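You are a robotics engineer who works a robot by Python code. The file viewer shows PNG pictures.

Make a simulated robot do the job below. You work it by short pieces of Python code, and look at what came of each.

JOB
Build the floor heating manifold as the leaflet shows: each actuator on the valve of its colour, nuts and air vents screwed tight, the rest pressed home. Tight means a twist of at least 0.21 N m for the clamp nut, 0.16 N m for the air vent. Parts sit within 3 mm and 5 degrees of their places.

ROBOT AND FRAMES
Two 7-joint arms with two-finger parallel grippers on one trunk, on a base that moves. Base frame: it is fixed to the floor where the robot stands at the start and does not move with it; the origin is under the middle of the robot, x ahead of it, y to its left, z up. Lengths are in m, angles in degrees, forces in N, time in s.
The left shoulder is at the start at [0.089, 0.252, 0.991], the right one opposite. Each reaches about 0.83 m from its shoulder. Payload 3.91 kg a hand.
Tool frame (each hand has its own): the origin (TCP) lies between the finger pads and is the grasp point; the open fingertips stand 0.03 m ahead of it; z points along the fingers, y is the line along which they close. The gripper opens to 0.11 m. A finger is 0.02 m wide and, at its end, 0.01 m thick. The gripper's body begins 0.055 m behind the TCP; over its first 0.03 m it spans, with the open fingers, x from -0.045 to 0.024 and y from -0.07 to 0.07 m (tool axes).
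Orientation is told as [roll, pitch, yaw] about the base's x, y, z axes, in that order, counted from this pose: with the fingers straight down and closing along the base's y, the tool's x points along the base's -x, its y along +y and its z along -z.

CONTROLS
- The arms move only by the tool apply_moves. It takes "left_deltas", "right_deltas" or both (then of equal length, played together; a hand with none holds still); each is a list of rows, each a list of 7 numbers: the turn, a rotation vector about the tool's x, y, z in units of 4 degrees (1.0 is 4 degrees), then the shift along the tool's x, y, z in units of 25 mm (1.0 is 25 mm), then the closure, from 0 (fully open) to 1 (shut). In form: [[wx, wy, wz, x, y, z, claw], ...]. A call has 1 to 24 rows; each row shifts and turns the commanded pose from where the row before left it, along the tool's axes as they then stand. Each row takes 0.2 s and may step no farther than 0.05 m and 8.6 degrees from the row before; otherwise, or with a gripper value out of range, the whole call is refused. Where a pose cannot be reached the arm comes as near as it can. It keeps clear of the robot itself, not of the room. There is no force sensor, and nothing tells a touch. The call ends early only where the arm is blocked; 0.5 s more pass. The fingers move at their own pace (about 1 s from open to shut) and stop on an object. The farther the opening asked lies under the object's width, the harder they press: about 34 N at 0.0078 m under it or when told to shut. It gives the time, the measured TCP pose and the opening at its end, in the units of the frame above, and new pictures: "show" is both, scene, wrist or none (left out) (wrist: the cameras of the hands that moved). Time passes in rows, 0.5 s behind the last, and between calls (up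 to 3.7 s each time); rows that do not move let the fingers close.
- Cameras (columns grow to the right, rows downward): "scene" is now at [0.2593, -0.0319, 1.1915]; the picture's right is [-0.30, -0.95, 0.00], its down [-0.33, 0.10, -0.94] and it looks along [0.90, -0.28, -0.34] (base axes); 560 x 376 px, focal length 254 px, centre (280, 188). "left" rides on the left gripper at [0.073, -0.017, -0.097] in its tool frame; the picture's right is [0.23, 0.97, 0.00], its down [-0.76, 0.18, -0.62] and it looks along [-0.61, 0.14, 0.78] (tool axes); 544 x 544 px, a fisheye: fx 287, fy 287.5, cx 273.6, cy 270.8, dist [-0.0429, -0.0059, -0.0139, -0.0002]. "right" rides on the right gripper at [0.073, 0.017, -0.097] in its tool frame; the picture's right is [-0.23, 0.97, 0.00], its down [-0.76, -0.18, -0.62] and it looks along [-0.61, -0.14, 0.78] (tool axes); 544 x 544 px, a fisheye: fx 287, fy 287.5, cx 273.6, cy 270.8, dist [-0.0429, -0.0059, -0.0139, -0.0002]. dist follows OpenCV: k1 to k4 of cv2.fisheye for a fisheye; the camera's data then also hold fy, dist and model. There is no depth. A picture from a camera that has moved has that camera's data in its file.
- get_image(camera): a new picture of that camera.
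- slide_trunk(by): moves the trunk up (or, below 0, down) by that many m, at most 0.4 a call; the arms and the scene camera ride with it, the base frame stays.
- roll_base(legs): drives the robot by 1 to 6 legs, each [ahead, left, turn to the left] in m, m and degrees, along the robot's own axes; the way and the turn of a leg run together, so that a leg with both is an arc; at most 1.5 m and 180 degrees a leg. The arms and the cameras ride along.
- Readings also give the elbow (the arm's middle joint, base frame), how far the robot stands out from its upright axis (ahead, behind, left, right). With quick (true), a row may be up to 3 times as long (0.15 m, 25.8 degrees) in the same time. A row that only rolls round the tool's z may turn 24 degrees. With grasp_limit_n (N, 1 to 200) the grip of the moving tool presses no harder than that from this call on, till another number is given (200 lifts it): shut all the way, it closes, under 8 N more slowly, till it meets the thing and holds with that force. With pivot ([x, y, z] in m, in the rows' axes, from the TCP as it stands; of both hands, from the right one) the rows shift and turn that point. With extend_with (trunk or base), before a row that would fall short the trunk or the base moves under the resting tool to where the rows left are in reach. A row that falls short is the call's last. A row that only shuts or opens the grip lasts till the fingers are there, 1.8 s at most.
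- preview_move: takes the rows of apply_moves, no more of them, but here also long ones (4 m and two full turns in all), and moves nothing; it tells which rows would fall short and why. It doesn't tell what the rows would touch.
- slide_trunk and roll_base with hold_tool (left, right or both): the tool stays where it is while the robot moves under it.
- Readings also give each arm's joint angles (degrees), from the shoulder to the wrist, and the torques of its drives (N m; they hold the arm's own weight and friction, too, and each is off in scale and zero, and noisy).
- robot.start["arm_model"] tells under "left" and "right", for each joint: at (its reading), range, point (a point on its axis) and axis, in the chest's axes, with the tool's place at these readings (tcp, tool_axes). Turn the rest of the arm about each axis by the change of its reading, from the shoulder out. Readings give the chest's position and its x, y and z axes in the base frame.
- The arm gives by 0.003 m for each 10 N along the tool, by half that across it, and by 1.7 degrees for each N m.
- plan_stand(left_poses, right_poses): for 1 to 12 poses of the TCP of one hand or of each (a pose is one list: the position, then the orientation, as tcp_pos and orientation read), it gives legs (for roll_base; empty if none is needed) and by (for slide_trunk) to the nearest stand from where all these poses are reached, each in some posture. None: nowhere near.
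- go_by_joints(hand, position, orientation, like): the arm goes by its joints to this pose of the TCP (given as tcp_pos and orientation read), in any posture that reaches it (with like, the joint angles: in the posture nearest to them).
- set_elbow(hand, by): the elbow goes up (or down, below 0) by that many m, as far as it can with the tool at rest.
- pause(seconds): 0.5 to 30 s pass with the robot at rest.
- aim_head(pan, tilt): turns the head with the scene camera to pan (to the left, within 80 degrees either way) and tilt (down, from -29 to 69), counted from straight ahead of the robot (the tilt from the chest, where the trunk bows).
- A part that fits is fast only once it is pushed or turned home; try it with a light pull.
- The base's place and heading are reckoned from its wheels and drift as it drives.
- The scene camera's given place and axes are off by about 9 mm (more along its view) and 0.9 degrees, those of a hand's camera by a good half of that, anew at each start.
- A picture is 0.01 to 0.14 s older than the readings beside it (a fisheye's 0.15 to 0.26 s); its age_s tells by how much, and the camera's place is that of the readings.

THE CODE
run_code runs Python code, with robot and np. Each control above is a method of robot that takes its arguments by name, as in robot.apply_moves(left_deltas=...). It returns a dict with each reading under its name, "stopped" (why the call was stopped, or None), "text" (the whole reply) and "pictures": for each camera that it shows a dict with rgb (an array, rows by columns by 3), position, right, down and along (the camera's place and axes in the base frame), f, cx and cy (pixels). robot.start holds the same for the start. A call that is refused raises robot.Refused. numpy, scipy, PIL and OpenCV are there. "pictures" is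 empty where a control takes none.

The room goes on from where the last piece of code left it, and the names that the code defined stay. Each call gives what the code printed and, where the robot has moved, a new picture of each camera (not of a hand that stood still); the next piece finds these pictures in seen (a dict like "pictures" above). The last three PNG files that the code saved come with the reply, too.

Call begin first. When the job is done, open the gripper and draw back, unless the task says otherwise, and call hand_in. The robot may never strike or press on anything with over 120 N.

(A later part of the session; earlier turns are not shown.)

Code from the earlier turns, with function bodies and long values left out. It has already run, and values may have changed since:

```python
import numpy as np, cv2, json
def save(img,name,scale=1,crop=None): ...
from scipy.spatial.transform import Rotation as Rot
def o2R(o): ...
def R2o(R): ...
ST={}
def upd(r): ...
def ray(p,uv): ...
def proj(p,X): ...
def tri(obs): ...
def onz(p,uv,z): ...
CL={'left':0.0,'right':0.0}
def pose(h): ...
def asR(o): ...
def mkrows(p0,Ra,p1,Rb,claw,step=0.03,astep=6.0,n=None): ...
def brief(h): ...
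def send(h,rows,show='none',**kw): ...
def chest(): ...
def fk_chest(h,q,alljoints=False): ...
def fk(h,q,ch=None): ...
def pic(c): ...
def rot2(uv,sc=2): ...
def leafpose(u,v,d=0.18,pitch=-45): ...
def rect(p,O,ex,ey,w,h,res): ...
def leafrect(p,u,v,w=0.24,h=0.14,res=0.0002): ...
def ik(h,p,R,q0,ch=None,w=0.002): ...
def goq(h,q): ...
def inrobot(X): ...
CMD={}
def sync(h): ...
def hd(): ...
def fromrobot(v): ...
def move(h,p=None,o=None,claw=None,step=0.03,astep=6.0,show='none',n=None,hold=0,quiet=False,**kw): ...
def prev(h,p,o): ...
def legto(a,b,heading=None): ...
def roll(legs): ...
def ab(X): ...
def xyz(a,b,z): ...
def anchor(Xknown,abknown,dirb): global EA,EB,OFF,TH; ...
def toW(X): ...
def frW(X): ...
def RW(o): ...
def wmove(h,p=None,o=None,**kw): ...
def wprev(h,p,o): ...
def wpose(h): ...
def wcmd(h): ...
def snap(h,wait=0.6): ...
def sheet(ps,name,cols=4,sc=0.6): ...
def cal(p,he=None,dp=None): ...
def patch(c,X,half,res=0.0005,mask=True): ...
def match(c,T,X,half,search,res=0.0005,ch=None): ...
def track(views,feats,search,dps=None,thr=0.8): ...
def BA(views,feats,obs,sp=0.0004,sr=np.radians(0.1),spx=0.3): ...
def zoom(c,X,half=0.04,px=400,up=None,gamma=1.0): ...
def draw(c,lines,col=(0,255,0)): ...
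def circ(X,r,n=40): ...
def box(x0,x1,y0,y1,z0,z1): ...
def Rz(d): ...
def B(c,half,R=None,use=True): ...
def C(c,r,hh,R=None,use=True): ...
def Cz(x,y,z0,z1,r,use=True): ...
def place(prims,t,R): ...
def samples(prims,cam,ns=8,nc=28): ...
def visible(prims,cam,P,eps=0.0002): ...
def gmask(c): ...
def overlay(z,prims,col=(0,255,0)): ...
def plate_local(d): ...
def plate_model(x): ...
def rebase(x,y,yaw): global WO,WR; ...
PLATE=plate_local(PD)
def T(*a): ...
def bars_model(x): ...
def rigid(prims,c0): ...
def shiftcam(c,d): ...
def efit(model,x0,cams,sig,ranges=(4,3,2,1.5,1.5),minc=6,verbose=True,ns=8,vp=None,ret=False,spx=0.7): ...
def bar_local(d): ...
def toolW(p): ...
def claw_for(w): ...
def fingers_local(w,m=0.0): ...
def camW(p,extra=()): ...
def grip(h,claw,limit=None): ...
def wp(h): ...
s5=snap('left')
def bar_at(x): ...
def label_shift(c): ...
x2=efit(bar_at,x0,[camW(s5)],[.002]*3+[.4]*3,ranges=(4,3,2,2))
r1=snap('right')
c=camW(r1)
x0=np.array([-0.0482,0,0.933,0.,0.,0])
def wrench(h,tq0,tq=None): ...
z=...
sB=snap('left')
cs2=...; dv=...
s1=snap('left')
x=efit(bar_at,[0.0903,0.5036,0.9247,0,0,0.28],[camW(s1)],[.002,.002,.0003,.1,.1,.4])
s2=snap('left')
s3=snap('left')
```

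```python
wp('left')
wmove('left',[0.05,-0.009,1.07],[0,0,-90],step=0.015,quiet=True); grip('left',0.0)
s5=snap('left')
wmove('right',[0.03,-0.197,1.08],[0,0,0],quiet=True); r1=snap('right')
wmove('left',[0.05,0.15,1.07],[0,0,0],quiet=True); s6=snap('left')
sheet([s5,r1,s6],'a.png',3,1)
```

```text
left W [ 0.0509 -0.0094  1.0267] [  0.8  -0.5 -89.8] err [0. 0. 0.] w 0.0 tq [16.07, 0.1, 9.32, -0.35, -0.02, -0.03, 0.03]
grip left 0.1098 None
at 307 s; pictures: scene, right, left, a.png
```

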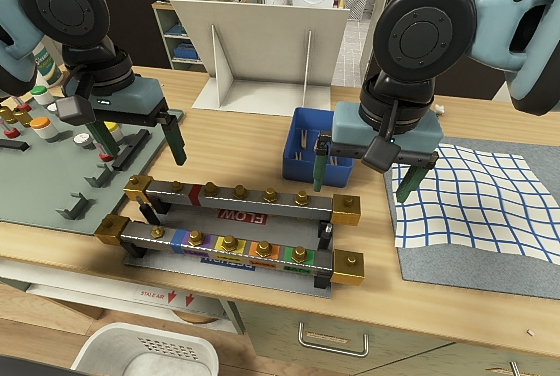

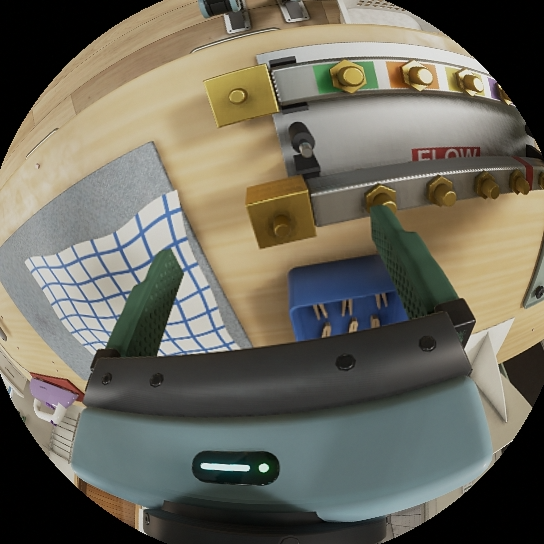

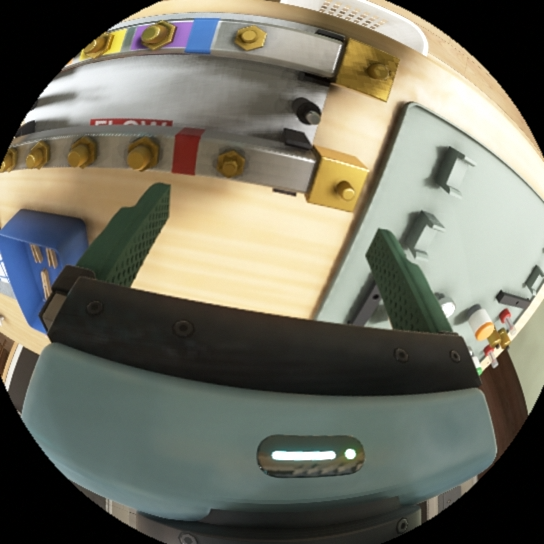

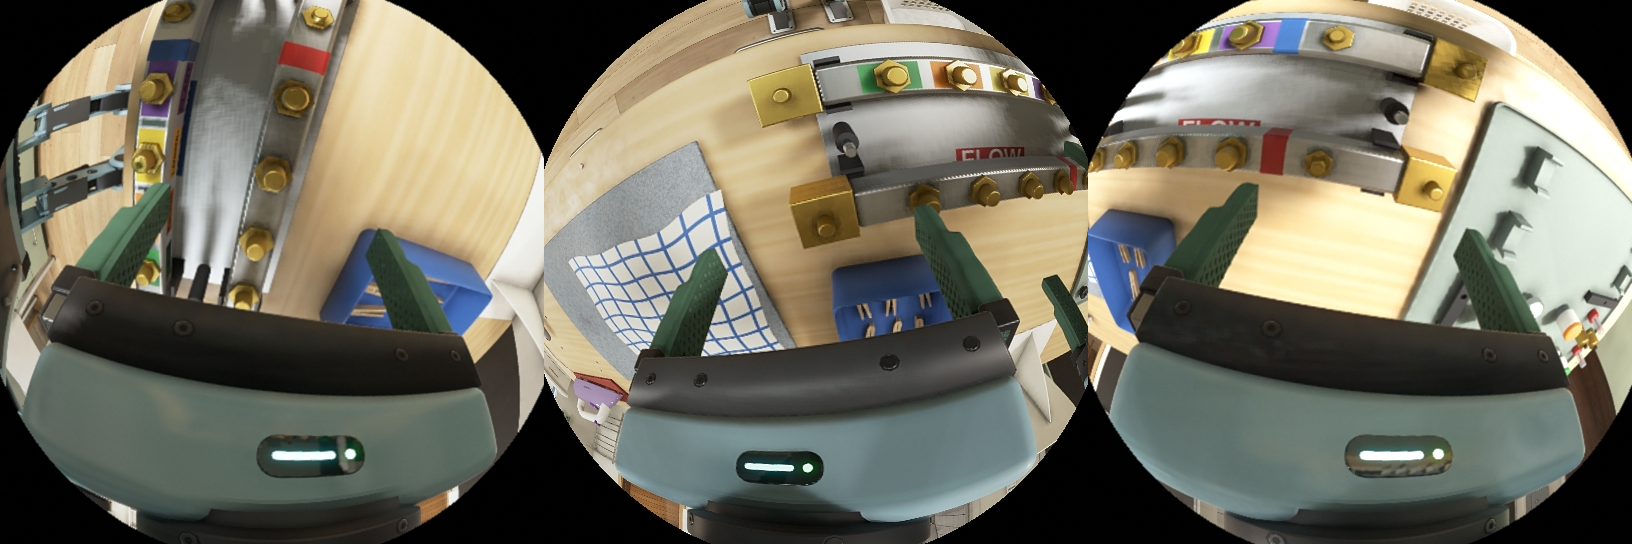

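```python
cs=[camW(p) for p in(s5,r1,s6)]
print(tri([(cs[1],(281,230)),(cal(dict(seen['scene'])),(347,200))]))
print('end1 pin',[onz(cs[1],(281,230),z) for z in(0.985,1.0,1.01)],'end2',[onz(cs[2],(346,190),z) for z in(0.985,1.0)])
print('r4',tri([(cs[0],(294,98)),(cs[2],(143,156)),(cs[1],(522,183))]),'r2',tri([(cs[0],(256,245)),(cs[1],(443,197)),(cs[2],(36,155))]))
zs=[zoom(cs[1],[0.04,-0.17,0.96],0.07,700,gamma=0.7),zoom(cs[2],[0.04,0.17,0.96],0.07,700,gamma=0.7)]
sheet([overlay(z,PLATE+bar_at([-0.048,0,0.9325,0,0,0])) for z in zs],'a.png',2,1)
```

```text
(array([ 0.0843, -0.2033,  0.9412]), [0.0013, 0.0013])
end1 pin [array([ 0.0596, -0.1969,  0.985 ]), array([ 0.0509, -0.1952,  1.    ]), array([ 0.0451, -0.1941,  1.01  ])] end2 [array([0.044 , 0.2024, 0.985 ]), array([0.0389, 0.1968, 1.    ])]
r4 (array([0.0475, 0.0538, 0.984 ]), [0.0022, 0.0012, 0.0015]) r2 (array([ 0.0488, -0.06  ,  0.9895]), [0.0003, 0.0023, 0.0024])
at 307 s; pictures: a.png
```

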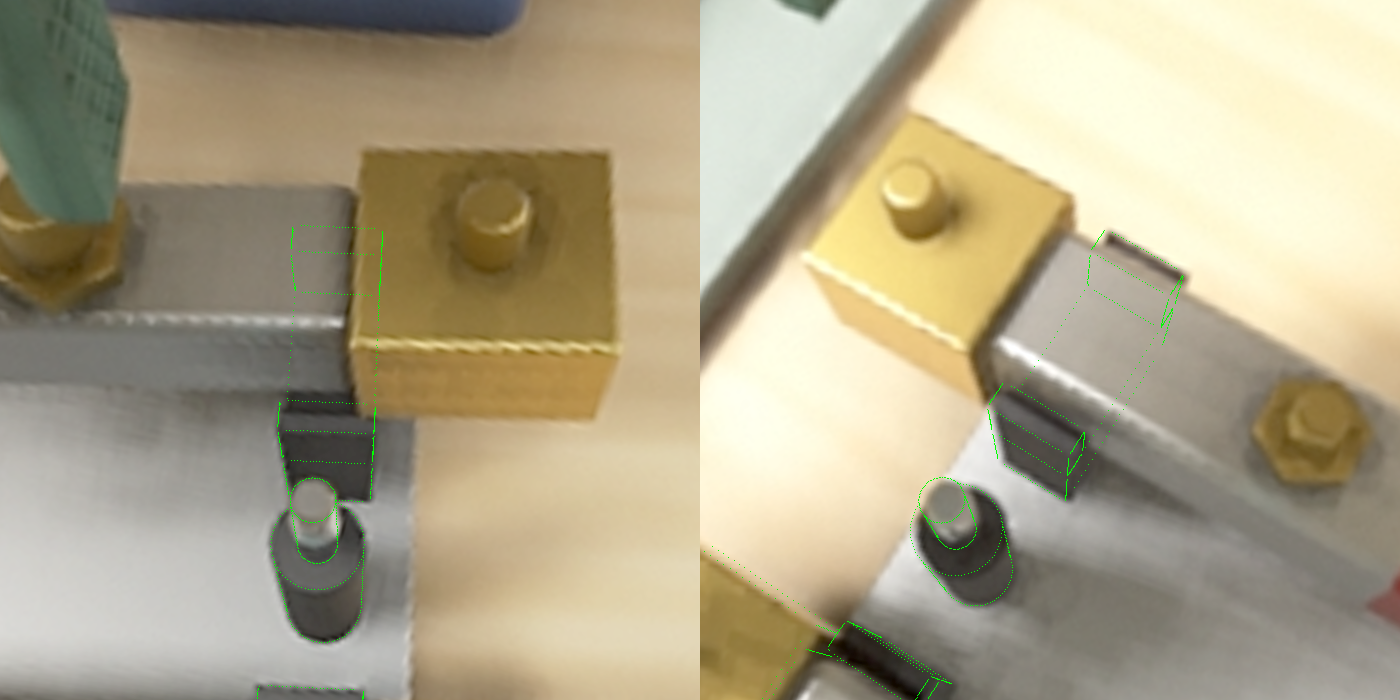

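```python
HOLD={'left':None,'right':None}
_send=send
def send(h,rows,show='none',**kw):
    r=_send(h,rows,show,**kw)
    if HOLD[h] is not None and abs(ST[h+'_gripper_width']-HOLD[h])>0.003:
        print('GRIP CHANGED',HOLD[h],ST[h+'_gripper_width']); r=dict(r); r['stopped']='grip changed'
    return r
def grip(h,claw,limit=None,hold=False):
    CL[h]=claw; HOLD[h]=None; kw={} if limit is None else dict(grasp_limit_n=limit)
    r=send(h,[[0,0,0,0,0,0,float(claw)]],**kw); print('grip',h,ST[h+'_gripper_width'],r['stopped'])
    if hold: HOLD[h]=ST[h+'_gripper_width']
    return ST[h+'_gripper_width']
FIX=PLATE+bar_at([-0.048,0,0.9325,0,0,0])
x0=[0.047,0.006,0.944,-3.3,0,0.5]
x,cs2,dv=efit(lambda x:FIX+bar_at(x),x0,cs,[.003]*3+[1,2,1],vp=(0.0008,0.15),ret=True,ranges=(6,5,4,3,2,2,1.5,1.5)); print(x,dv)
zs=[zoom(cs2[1],[0.04,-0.15,0.96],0.08,600,gamma=0.7),zoom(cs2[2],[0.04,0.15,0.96],0.08,600,gamma=0.7),zoom(cs2[0],[0.04,0.0,0.96],0.08,600,gamma=0.7)]
sheet([overlay(z,FIX+bar_at(x)) for z in zs],'a.png',3,1)
```

```text
efit n 1872 med px 0.41
[ 0.0499  0.0049  0.9417 -3.4536 -1.0165  0.0473] [[-0.0002  0.0007 -0.0026 -0.0013 -0.0003 -0.0021]
 [ 0.0005  0.0008 -0.0002 -0.002   0.      0.0011]
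 [ 0.0001  0.001   0.0008  0.0011  0.0017 -0.0018]]
at 307 s; pictures: a.png
```

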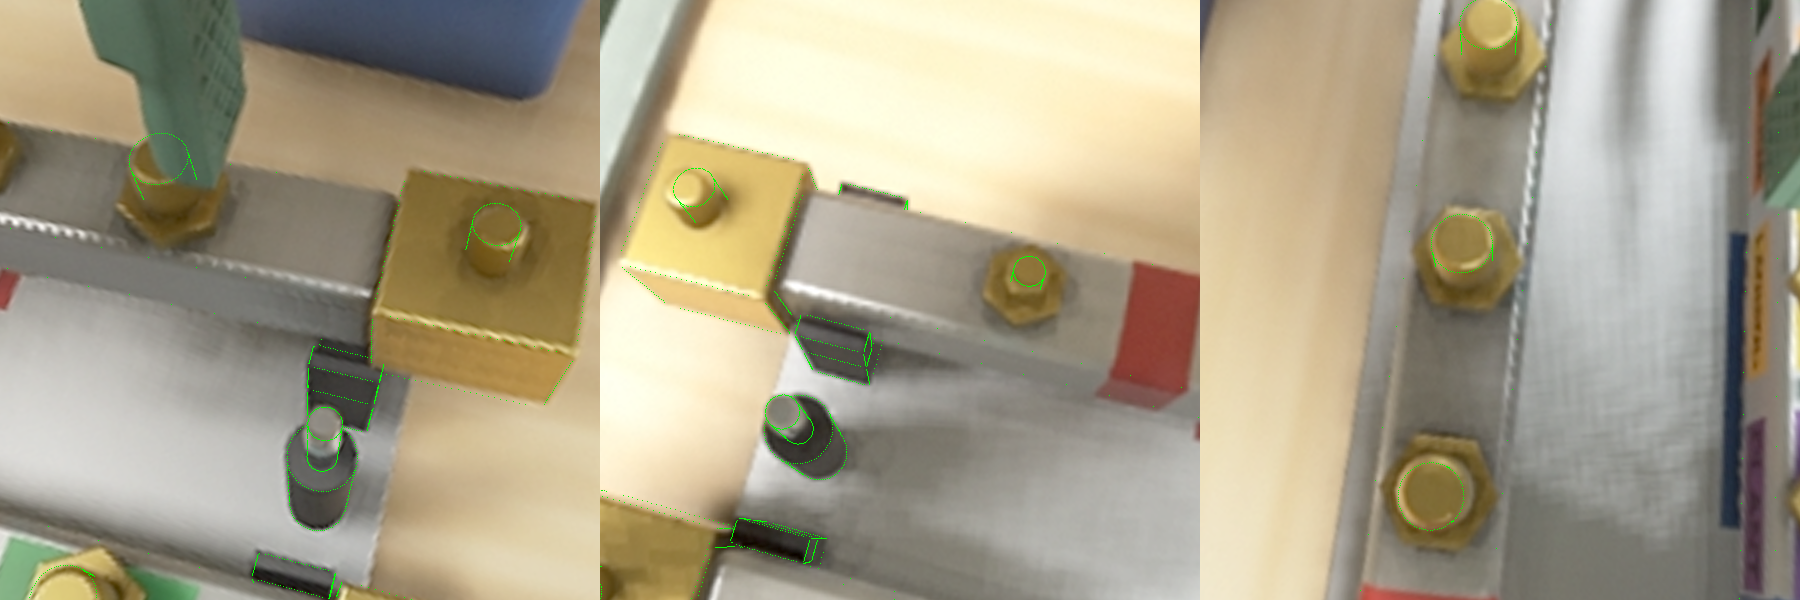

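```python
def Rx(d): return Rot.from_euler('x',d,degrees=True).as_matrix()
def Ry(d): return Rot.from_euler('y',d,degrees=True).as_matrix()
Rg=Rx(-3.5)@o2R([0,0,-90])
wmove('left',[0.049,0.0,1.05],Rg,claw=claw_for(0.056),quiet=True,hold=1); wp('left')
wmove('left',[0.049,-0.0039,0.961],Rg,step=0.012,quiet=True,hold=1); wp('left')
grip('left',1.0,hold=True); wp('left'); s2=snap('left')
wmove('left',[0.0487,-0.0045,0.982],[0,0,-90],step=0.004,quiet=True,hold=1); wp('left')
wmove('left',[0.0487,-0.0092,0.982],[0,0,-90],step=0.003,quiet=True,hold=1); wp('left')
r1=snap('right'); c=camW(r1); s5=snap('left',0); wp('left')
x0=np.array([0.0482,0,0.963,0.1,0.1,0])
x,cs2,dv=efit(lambda x:FIX+bar_at(x),x0,[c],[.001]*3+[.3]*3,vp=(0.0008,0.15),ret=True,ranges=(3,2,2,1.5,1.5)); print(x,dv)
z=zoom(cs2[0],[0.04,-0.17,0.955],0.055,544,gamma=0.7); sheet([z['rgb'],overlay(z,FIX+bar_at(x)),s5],'a.png',3,1)
```

```text
left W [0.0499 0.0008 1.0509] [ -0.1  -3.3 -90.1] err [0.9 0.8 0.9] w 0.0564 tq [16.55, 0.42, 9.39, -0.39, 0.0, 0.1, 0.14]
left W [ 0.0496 -0.004   0.9619] [ -0.1  -3.3 -90. ] err [ 0.6 -0.1  0.9] w 0.0564 tq [15.97, 0.63, 9.41, 0.5, -0.11, 0.12, 0.08]
grip left 0.0316 None
left W [ 0.0497 -0.003   0.963 ] [ -0.1  -3.3 -90.1] err [0.7 0.9 2. ] w 0.0316 tq [16.06, -0.86, 10.05, 0.29, -0.1, 0.38, 0.15]
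left W [ 0.0493 -0.0028  0.9816] [ -0.5   0.2 -90. ] err [ 0.6  1.7 -0.4] w 0.0316 tq [20.43, 0.61, 13.05, 0.57, -0.11, 0.04, 0.05]
left W [ 0.0503 -0.0066  0.9833] [ -0.5   0.3 -90. ] err [1.6 2.6 1.3] w 0.0316 tq [20.54, 0.21, 13.04, 0.01, -0.07, 0.02, 0.02]
left W [ 0.0503 -0.0064  0.9832] [ -0.5   0.2 -90. ] err [1.6 2.8 1.2] w 0.0316 tq [20.9, 0.76, 13.17, 0.37, -0.04, -0.02, 0.08]
efit n 700 med px 0.35
[ 0.0489  0.001   0.9632 -0.0107  0.0385  0.229 ] [[ 0.0009  0.0006 -0.0003  0.0002 -0.0017 -0.0014]]
at 317 s; pictures: scene, left, a.png
```

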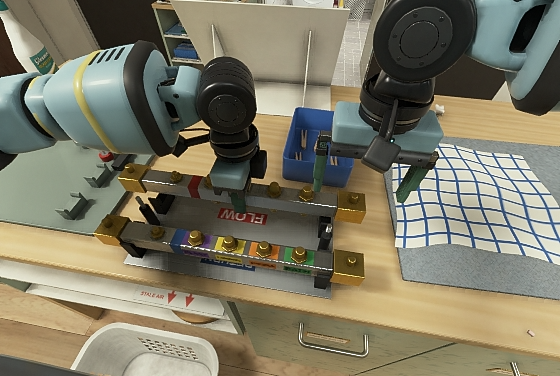

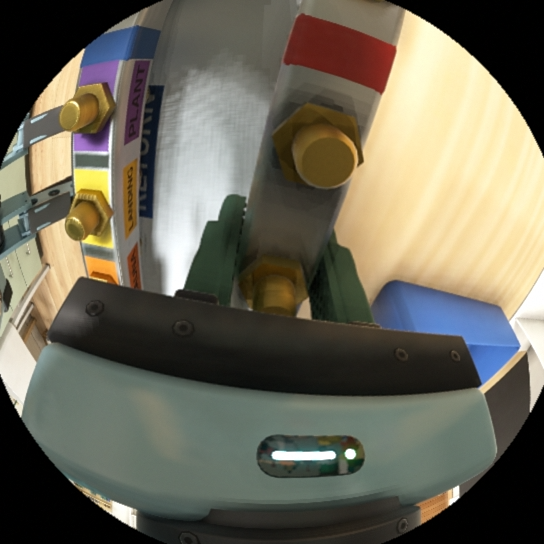

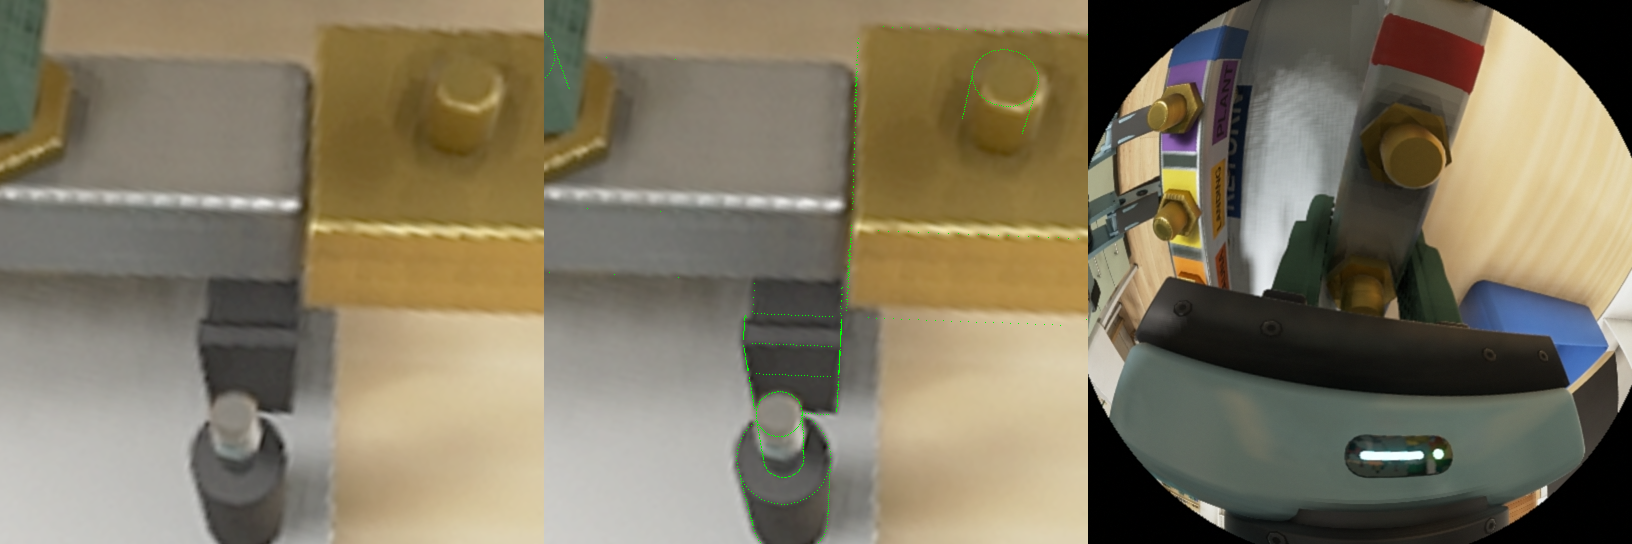

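```python
def descend(h,xy,z_to,dz=0.002,lagmax=0.008,gain=0.7,zfreeze=None,R=None,tq0=None,verbose=True,maxc=0.003):
    xy=np.array(xy,float); pc=toW(CMD[h][0]); tq0=tq0 or list(ST[h+'_joint torques'])
    while pc[2]>z_to+1e-6:
        pm=wpose(h)[0]
        if zfreeze is None or pm[2]>zfreeze:
            pc[:2]+=gain*(xy-pm[:2]); pc[:2]=xy+np.clip(pc[:2]-xy,-maxc,maxc)
        pc[2]=max(z_to,pc[2]-dz); wmove(h,pc,R,n=1,quiet=True); pm=wpose(h)[0]
        if verbose: print('cmd z %.4f meas z %.4f lag %.1f  dxy'%(pc[2],pm[2],(pm[2]-pc[2])*1000),((pm[:2]-xy)*1000).round(1),'corr',((pc[:2]-xy)*1000).round(1),'F',wrench(h,tq0).round(1),'w',ST[h+'_gripper_width'])
        if pm[2]-pc[2]>lagmax: break
    return wpose(h)[0]
descend('left',[0.0496,-0.0074],0.942,dz=0.003,lagmax=0.009,zfreeze=0.968)
r1=snap('right'); c=camW(r1)
x,cs2,dv=efit(lambda x:FIX+bar_at(x),[0.0482,0,0.933,0,0,0],[c],[.001]*3+[.3]*3,vp=(0.0008,0.15),ret=True,ranges=(3,2,2,1.5,1.5)); print(x,dv)
z=zoom(cs2[0],[0.04,-0.17,0.945],0.055,544,gamma=0.7); sheet([z['rgb'],overlay(z,FIX+bar_at(x))],'a.png',2,1)
```

```text
cmd z 0.9790 meas z 0.9805 lag 1.5  dxy [-0.4  0.1] corr [-1.4 -2.5] F [ 0.4 -0.5 -1.5] w 0.0316
cmd z 0.9760 meas z 0.9763 lag 0.3  dxy [0.  0.1] corr [-1.1 -2.6] F [ 0.4 -0.2 -0.6] w 0.0316
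cmd z 0.9730 meas z 0.9729 lag -0.1  dxy [ 0.6 -0.8] corr [-1.1 -2.7] F [ 0.3 -0.4 -0.3] w 0.0316
cmd z 0.9700 meas z 0.9701 lag 0.1  dxy [-0.6 -1.4] corr [-1.6 -2.1] F [-0.2 -0.4 -0.1] w 0.0316
cmd z 0.9670 meas z 0.9677 lag 0.7  dxy [0.3 0.9] corr [-1.2 -1.1] F [ 0.  -0.2 -0.4] w 0.0316
cmd z 0.9640 meas z 0.9632 lag -0.8  dxy [-0.1  1.1] corr [-1.2 -1.1] F [0.6 0.1 0.3] w 0.0316
cmd z 0.9610 meas z 0.9612 lag 0.2  dxy [0.  1.8] corr [-1.2 -1.1] F [ 1.3 -0.2 -1. ] w 0.0316
cmd z 0.9580 meas z 0.9587 lag 0.7  dxy [-1. -0.] corr [-1.2 -1.1] F [ 1.7 -0.3 -1.7] w 0.0316
cmd z 0.9550 meas z 0.9547 lag -0.3  dxy [-1.   0.3] corr [-1.2 -1.1] F [ 1.6 -0.5 -1.7] w 0.0316
cmd z 0.9520 meas z 0.9523 lag 0.3  dxy [0.5 1. ] corr [-1.2 -1.1] F [ 1.5 -0.6 -0.4] w 0.0316
cmd z 0.9490 meas z 0.9522 lag 3.2  dxy [0.5 0.8] corr [-1.2 -1.1] F [ 1.9 -2.4 -6.7] w 0.0316
cmd z 0.9460 meas z 0.9522 lag 6.2  dxy [0.5 0.8] corr [-1.2 -1.1] F [ -1.   -1.6 -13.9] w 0.0316
cmd z 0.9430 meas z 0.9522 lag 9.2  dxy [0.5 0.8] corr [-1.2 -1.1] F [  0.   -3.1 -21. ] w 0.0316
efit n 733 med px 0.33
[ 0.0484  0.0017  0.9328  0.1203 -0.0605  0.2379] [[ 0.0007  0.0006 -0.0012 -0.0008 -0.0005  0.0014]]
at 325 s; pictures: scene, left, a.png
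```

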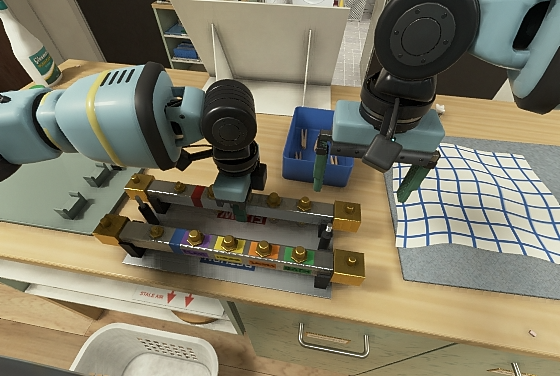

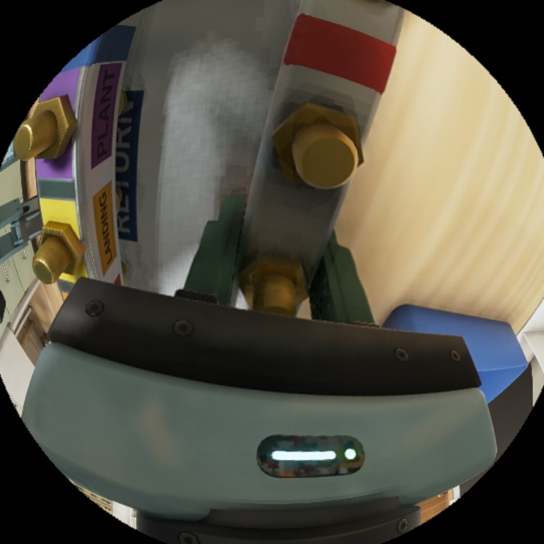

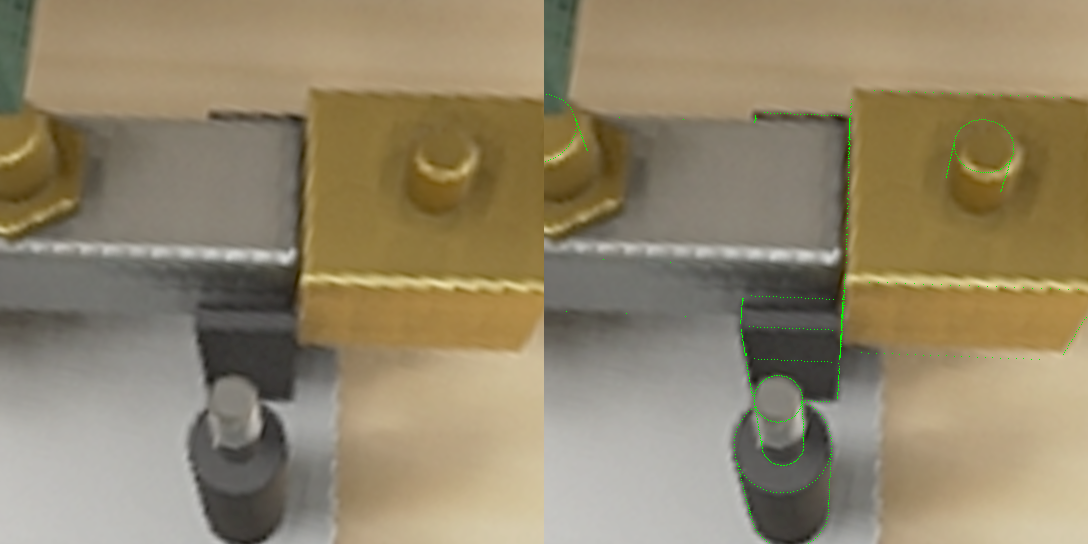

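```python
pc=toW(CMD['left'][0])
wmove('left',[pc[0],pc[1],0.9535],step=0.004,quiet=True); wp('left')
wmove('left',[pc[0],pc[1]-0.0022,0.9535],quiet=True,hold=1); wp('left')
wmove('left',[pc[0],pc[1]-0.0022,0.948],step=0.003,quiet=True); wp('left')
r1=snap('right'); c=camW(r1)
x,cs2,dv=efit(lambda x:FIX+bar_at(x),[0.0482,0,0.933,0,0,0],[c],[.001]*3+[.3]*3,vp=(0.0008,0.15),ret=True,ranges=(3,2,2,1.5,1.5)); print(x,dv)
z=zoom(cs2[0],[0.0,-0.17,0.945],0.09,700,gamma=0.7); sheet([z['rgb'],overlay(z,FIX+bar_at(x))],'a.png',2,1)
```

```text
left W [ 0.0481 -0.0051  0.953 ] [ -0.3   0.2 -89.9] err [-0.3  3.4 -0.5] w 0.0316 tq [21.09, 0.03, 13.22, 0.32, -0.03, -0.04, 0.07]
left W [ 0.049  -0.0085  0.9527] [ -0.5   0.3 -89.9] err [ 0.6  2.2 -0.8] w 0.0316 tq [21.49, 0.1, 13.88, 1.23, 0.08, 0.36, 0.1]
left W [ 0.048  -0.0078  0.9518] [ -0.1   0.1 -90. ] err [-0.5  3.   3.8] w 0.0316 tq [17.85, -0.7, 11.26, 1.54, 0.11, 0.69, 0.18]
efit n 702 med px 0.33
[ 0.0484 -0.0001  0.9328  0.1721 -0.0204  0.2564] [[ 0.0012 -0.0001 -0.0015 -0.002  -0.0007 -0.0012]]
at 328 s; pictures: scene, a.png
```

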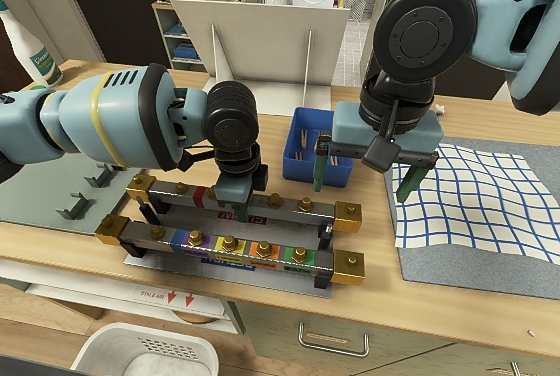

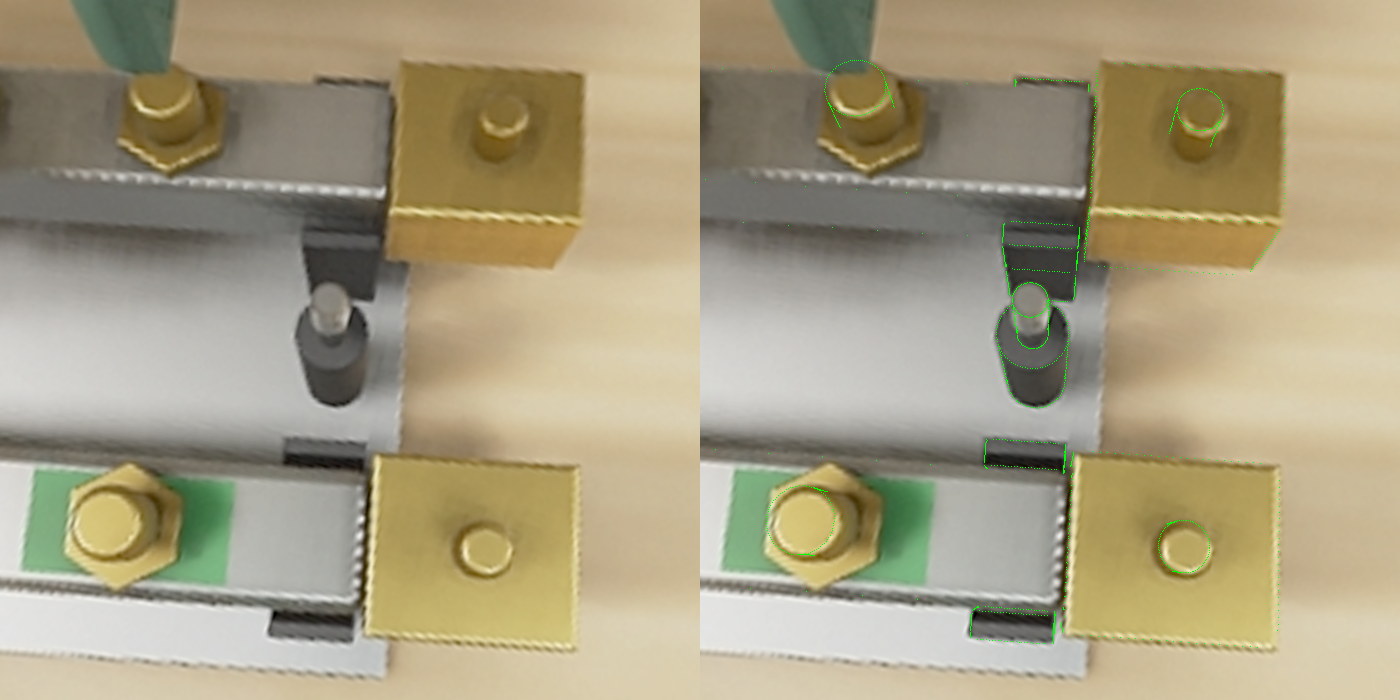

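```python
pc=toW(CMD['left'][0]); wmove('left',[pc[0],pc[1]+0.002,0.951],quiet=True)
grip('left',claw_for(0.056)); wmove('left',[0.049,-0.008,1.06],step=0.02,quiet=True)
wmove('right',[0.05,-0.40,1.12],[0,0,0],quiet=True)
wmove('left',[0.08,0.30,1.07],[0,0,-20],claw=0,quiet=True)
PV=[]
for p,o in [([0.13,0.36,1.0],[0,-30,0]),([0.12,0.45,1.0],[0,-35,15]),([0.10,0.54,1.0],[0,-35,30]),([0.22,0.25,1.0],[0,-35,70]),([0.31,0.22,1.0],[0,-35,65]),([0.26,0.34,1.05],[0,-10,20]),([0.28,0.42,1.05],[10,-20,30]),([0.20,0.56,1.05],[15,-25,30])]:
    t=wprev('left',p,o)
    if 'every' not in t: print(p,o,t); continue
    wmove('left',p,o,quiet=True); PV.append(snap('left')); print(p,o,ST['left_joint angles'])
sheet(PV,'a.png',3,1)
```

```text
grip left 0.056 None
[0.13, 0.36, 1.0] [0, -30, 0] [107.1, 79.7, -84.3, 98.7, 78.1, -62.1, 22.3]
[0.12, 0.45, 1.0] [0, -35, 15] [103.9, 84.8, -82.7, 93.5, 72.6, -56.9, 29.4]
[0.1, 0.54, 1.0] [0, -35, 30] [101.9, 85.9, -80.7, 83.1, 70.6, -58.0, 33.5]
[0.22, 0.25, 1.0] [0, -35, 70] [105.6, 40.3, -80.6, 75.9, 49.2, -101.5, 101.1]
[0.31, 0.22, 1.0] [0, -35, 65] [108.2, 20.0, -80.3, 39.5, 45.8, -88.7, 84.6]
[0.26, 0.34, 1.05] [0, -10, 20] [113.6, 36.4, -71.0, 34.1, 71.0, -91.9, 16.7]
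[0.28, 0.42, 1.05] [10, -20, 30] left hand would fall short: row 1 (row 1: the arm is stretched; short by 0.019 m and 4.0 degrees; the last pose is in reach with the trunk moved by -0.05 m; with extend_with the robot looks for a place from which the rows are in reach)
[0.2, 0.56, 1.05] [15, -25, 30] [114.2, 50.1, -76.4, 30.2, 57.9, -76.6, 14.4]
at 353 s; pictures: scene, right, left, a.png
```

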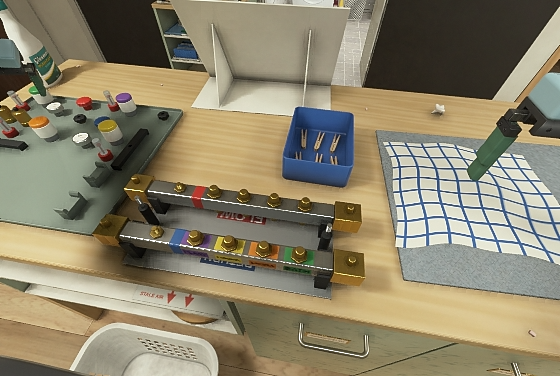

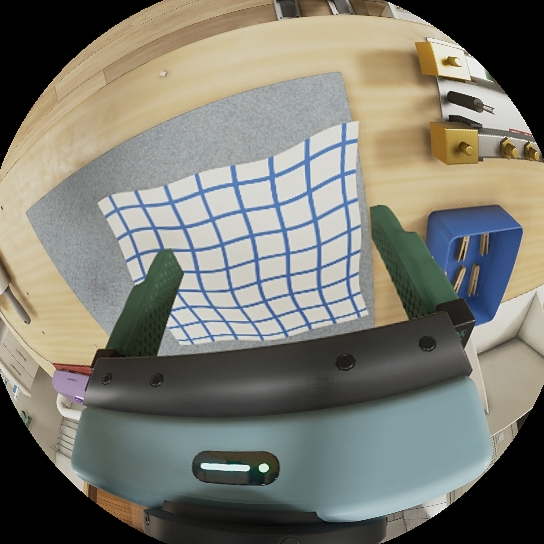

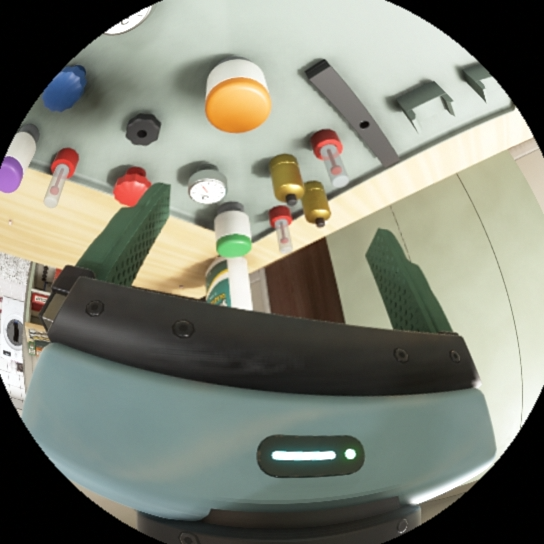

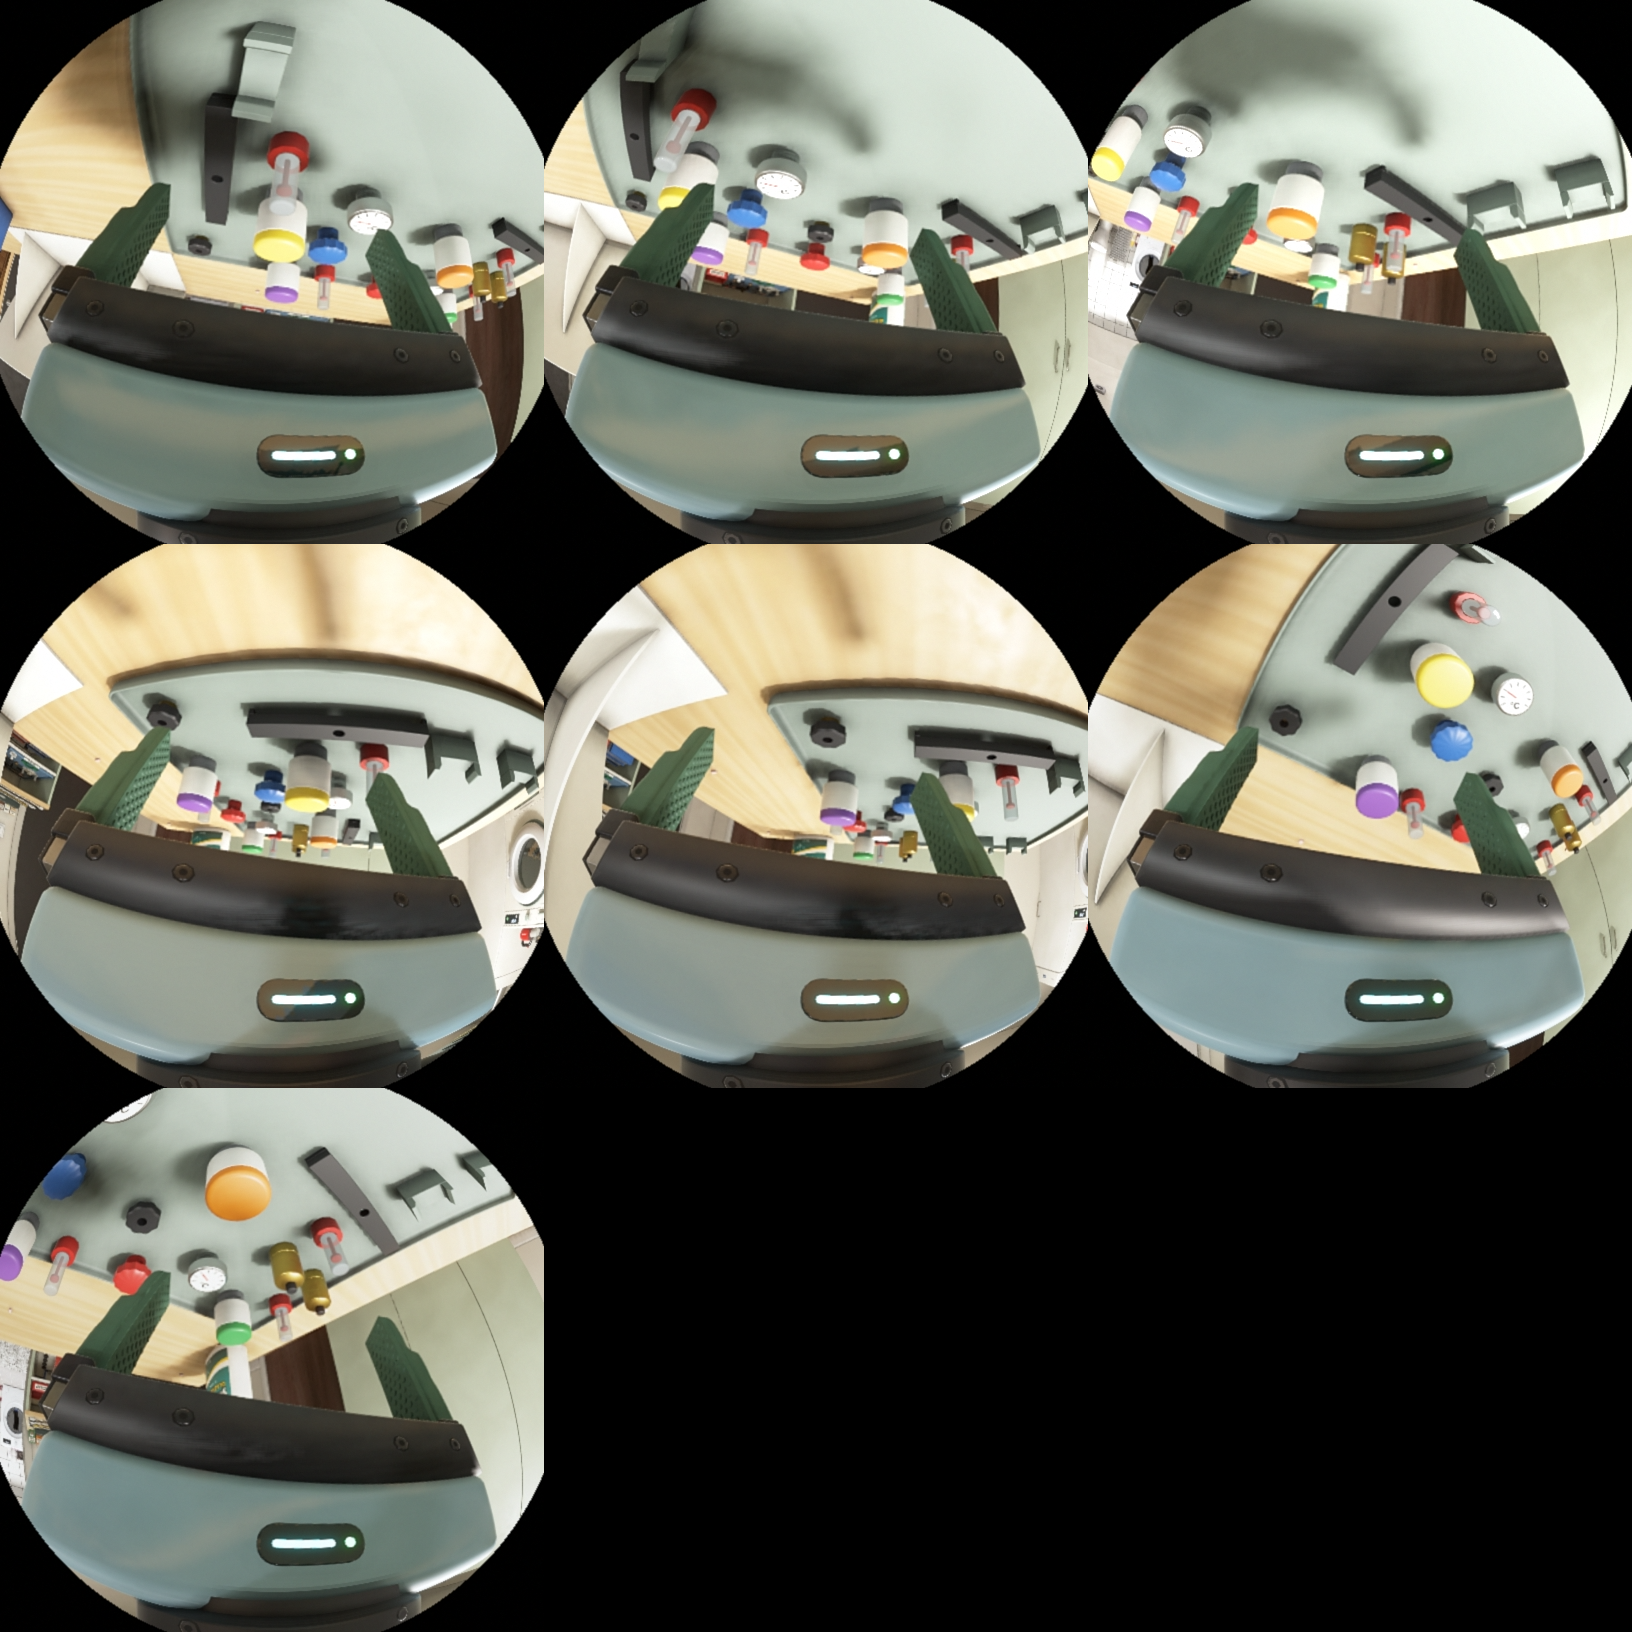

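```python
PC=[camW(p) for p in PV]
zs=[zoom(PC[3],[0.19,0.32,0.91],0.08,500,gamma=0.6),zoom(PC[4],[0.19,0.32,0.91],0.08,500,gamma=0.6),zoom(PC[2],[0.15,0.65,0.91],0.06,500,gamma=0.6),
 zoom(PC[4],[0.34,0.30,0.91],0.03,500,gamma=0.6),zoom(PC[2],[0.2,0.55,0.93],0.04,500,gamma=0.8),zoom(PC[1],[0.156,0.365,0.93],0.045,500,gamma=0.8),
 zoom(PC[1],[0.19,0.442,0.915],0.03,500,gamma=0.8),zoom(PC[1],[0.263,0.435,0.915],0.03,500,gamma=0.8),zoom(PC[6],[0.25,0.68,0.92],0.07,500,gamma=0.8)]
sheet(zs,'a.png',3,1)
```

```text
at 353 s; pictures: a.png
```

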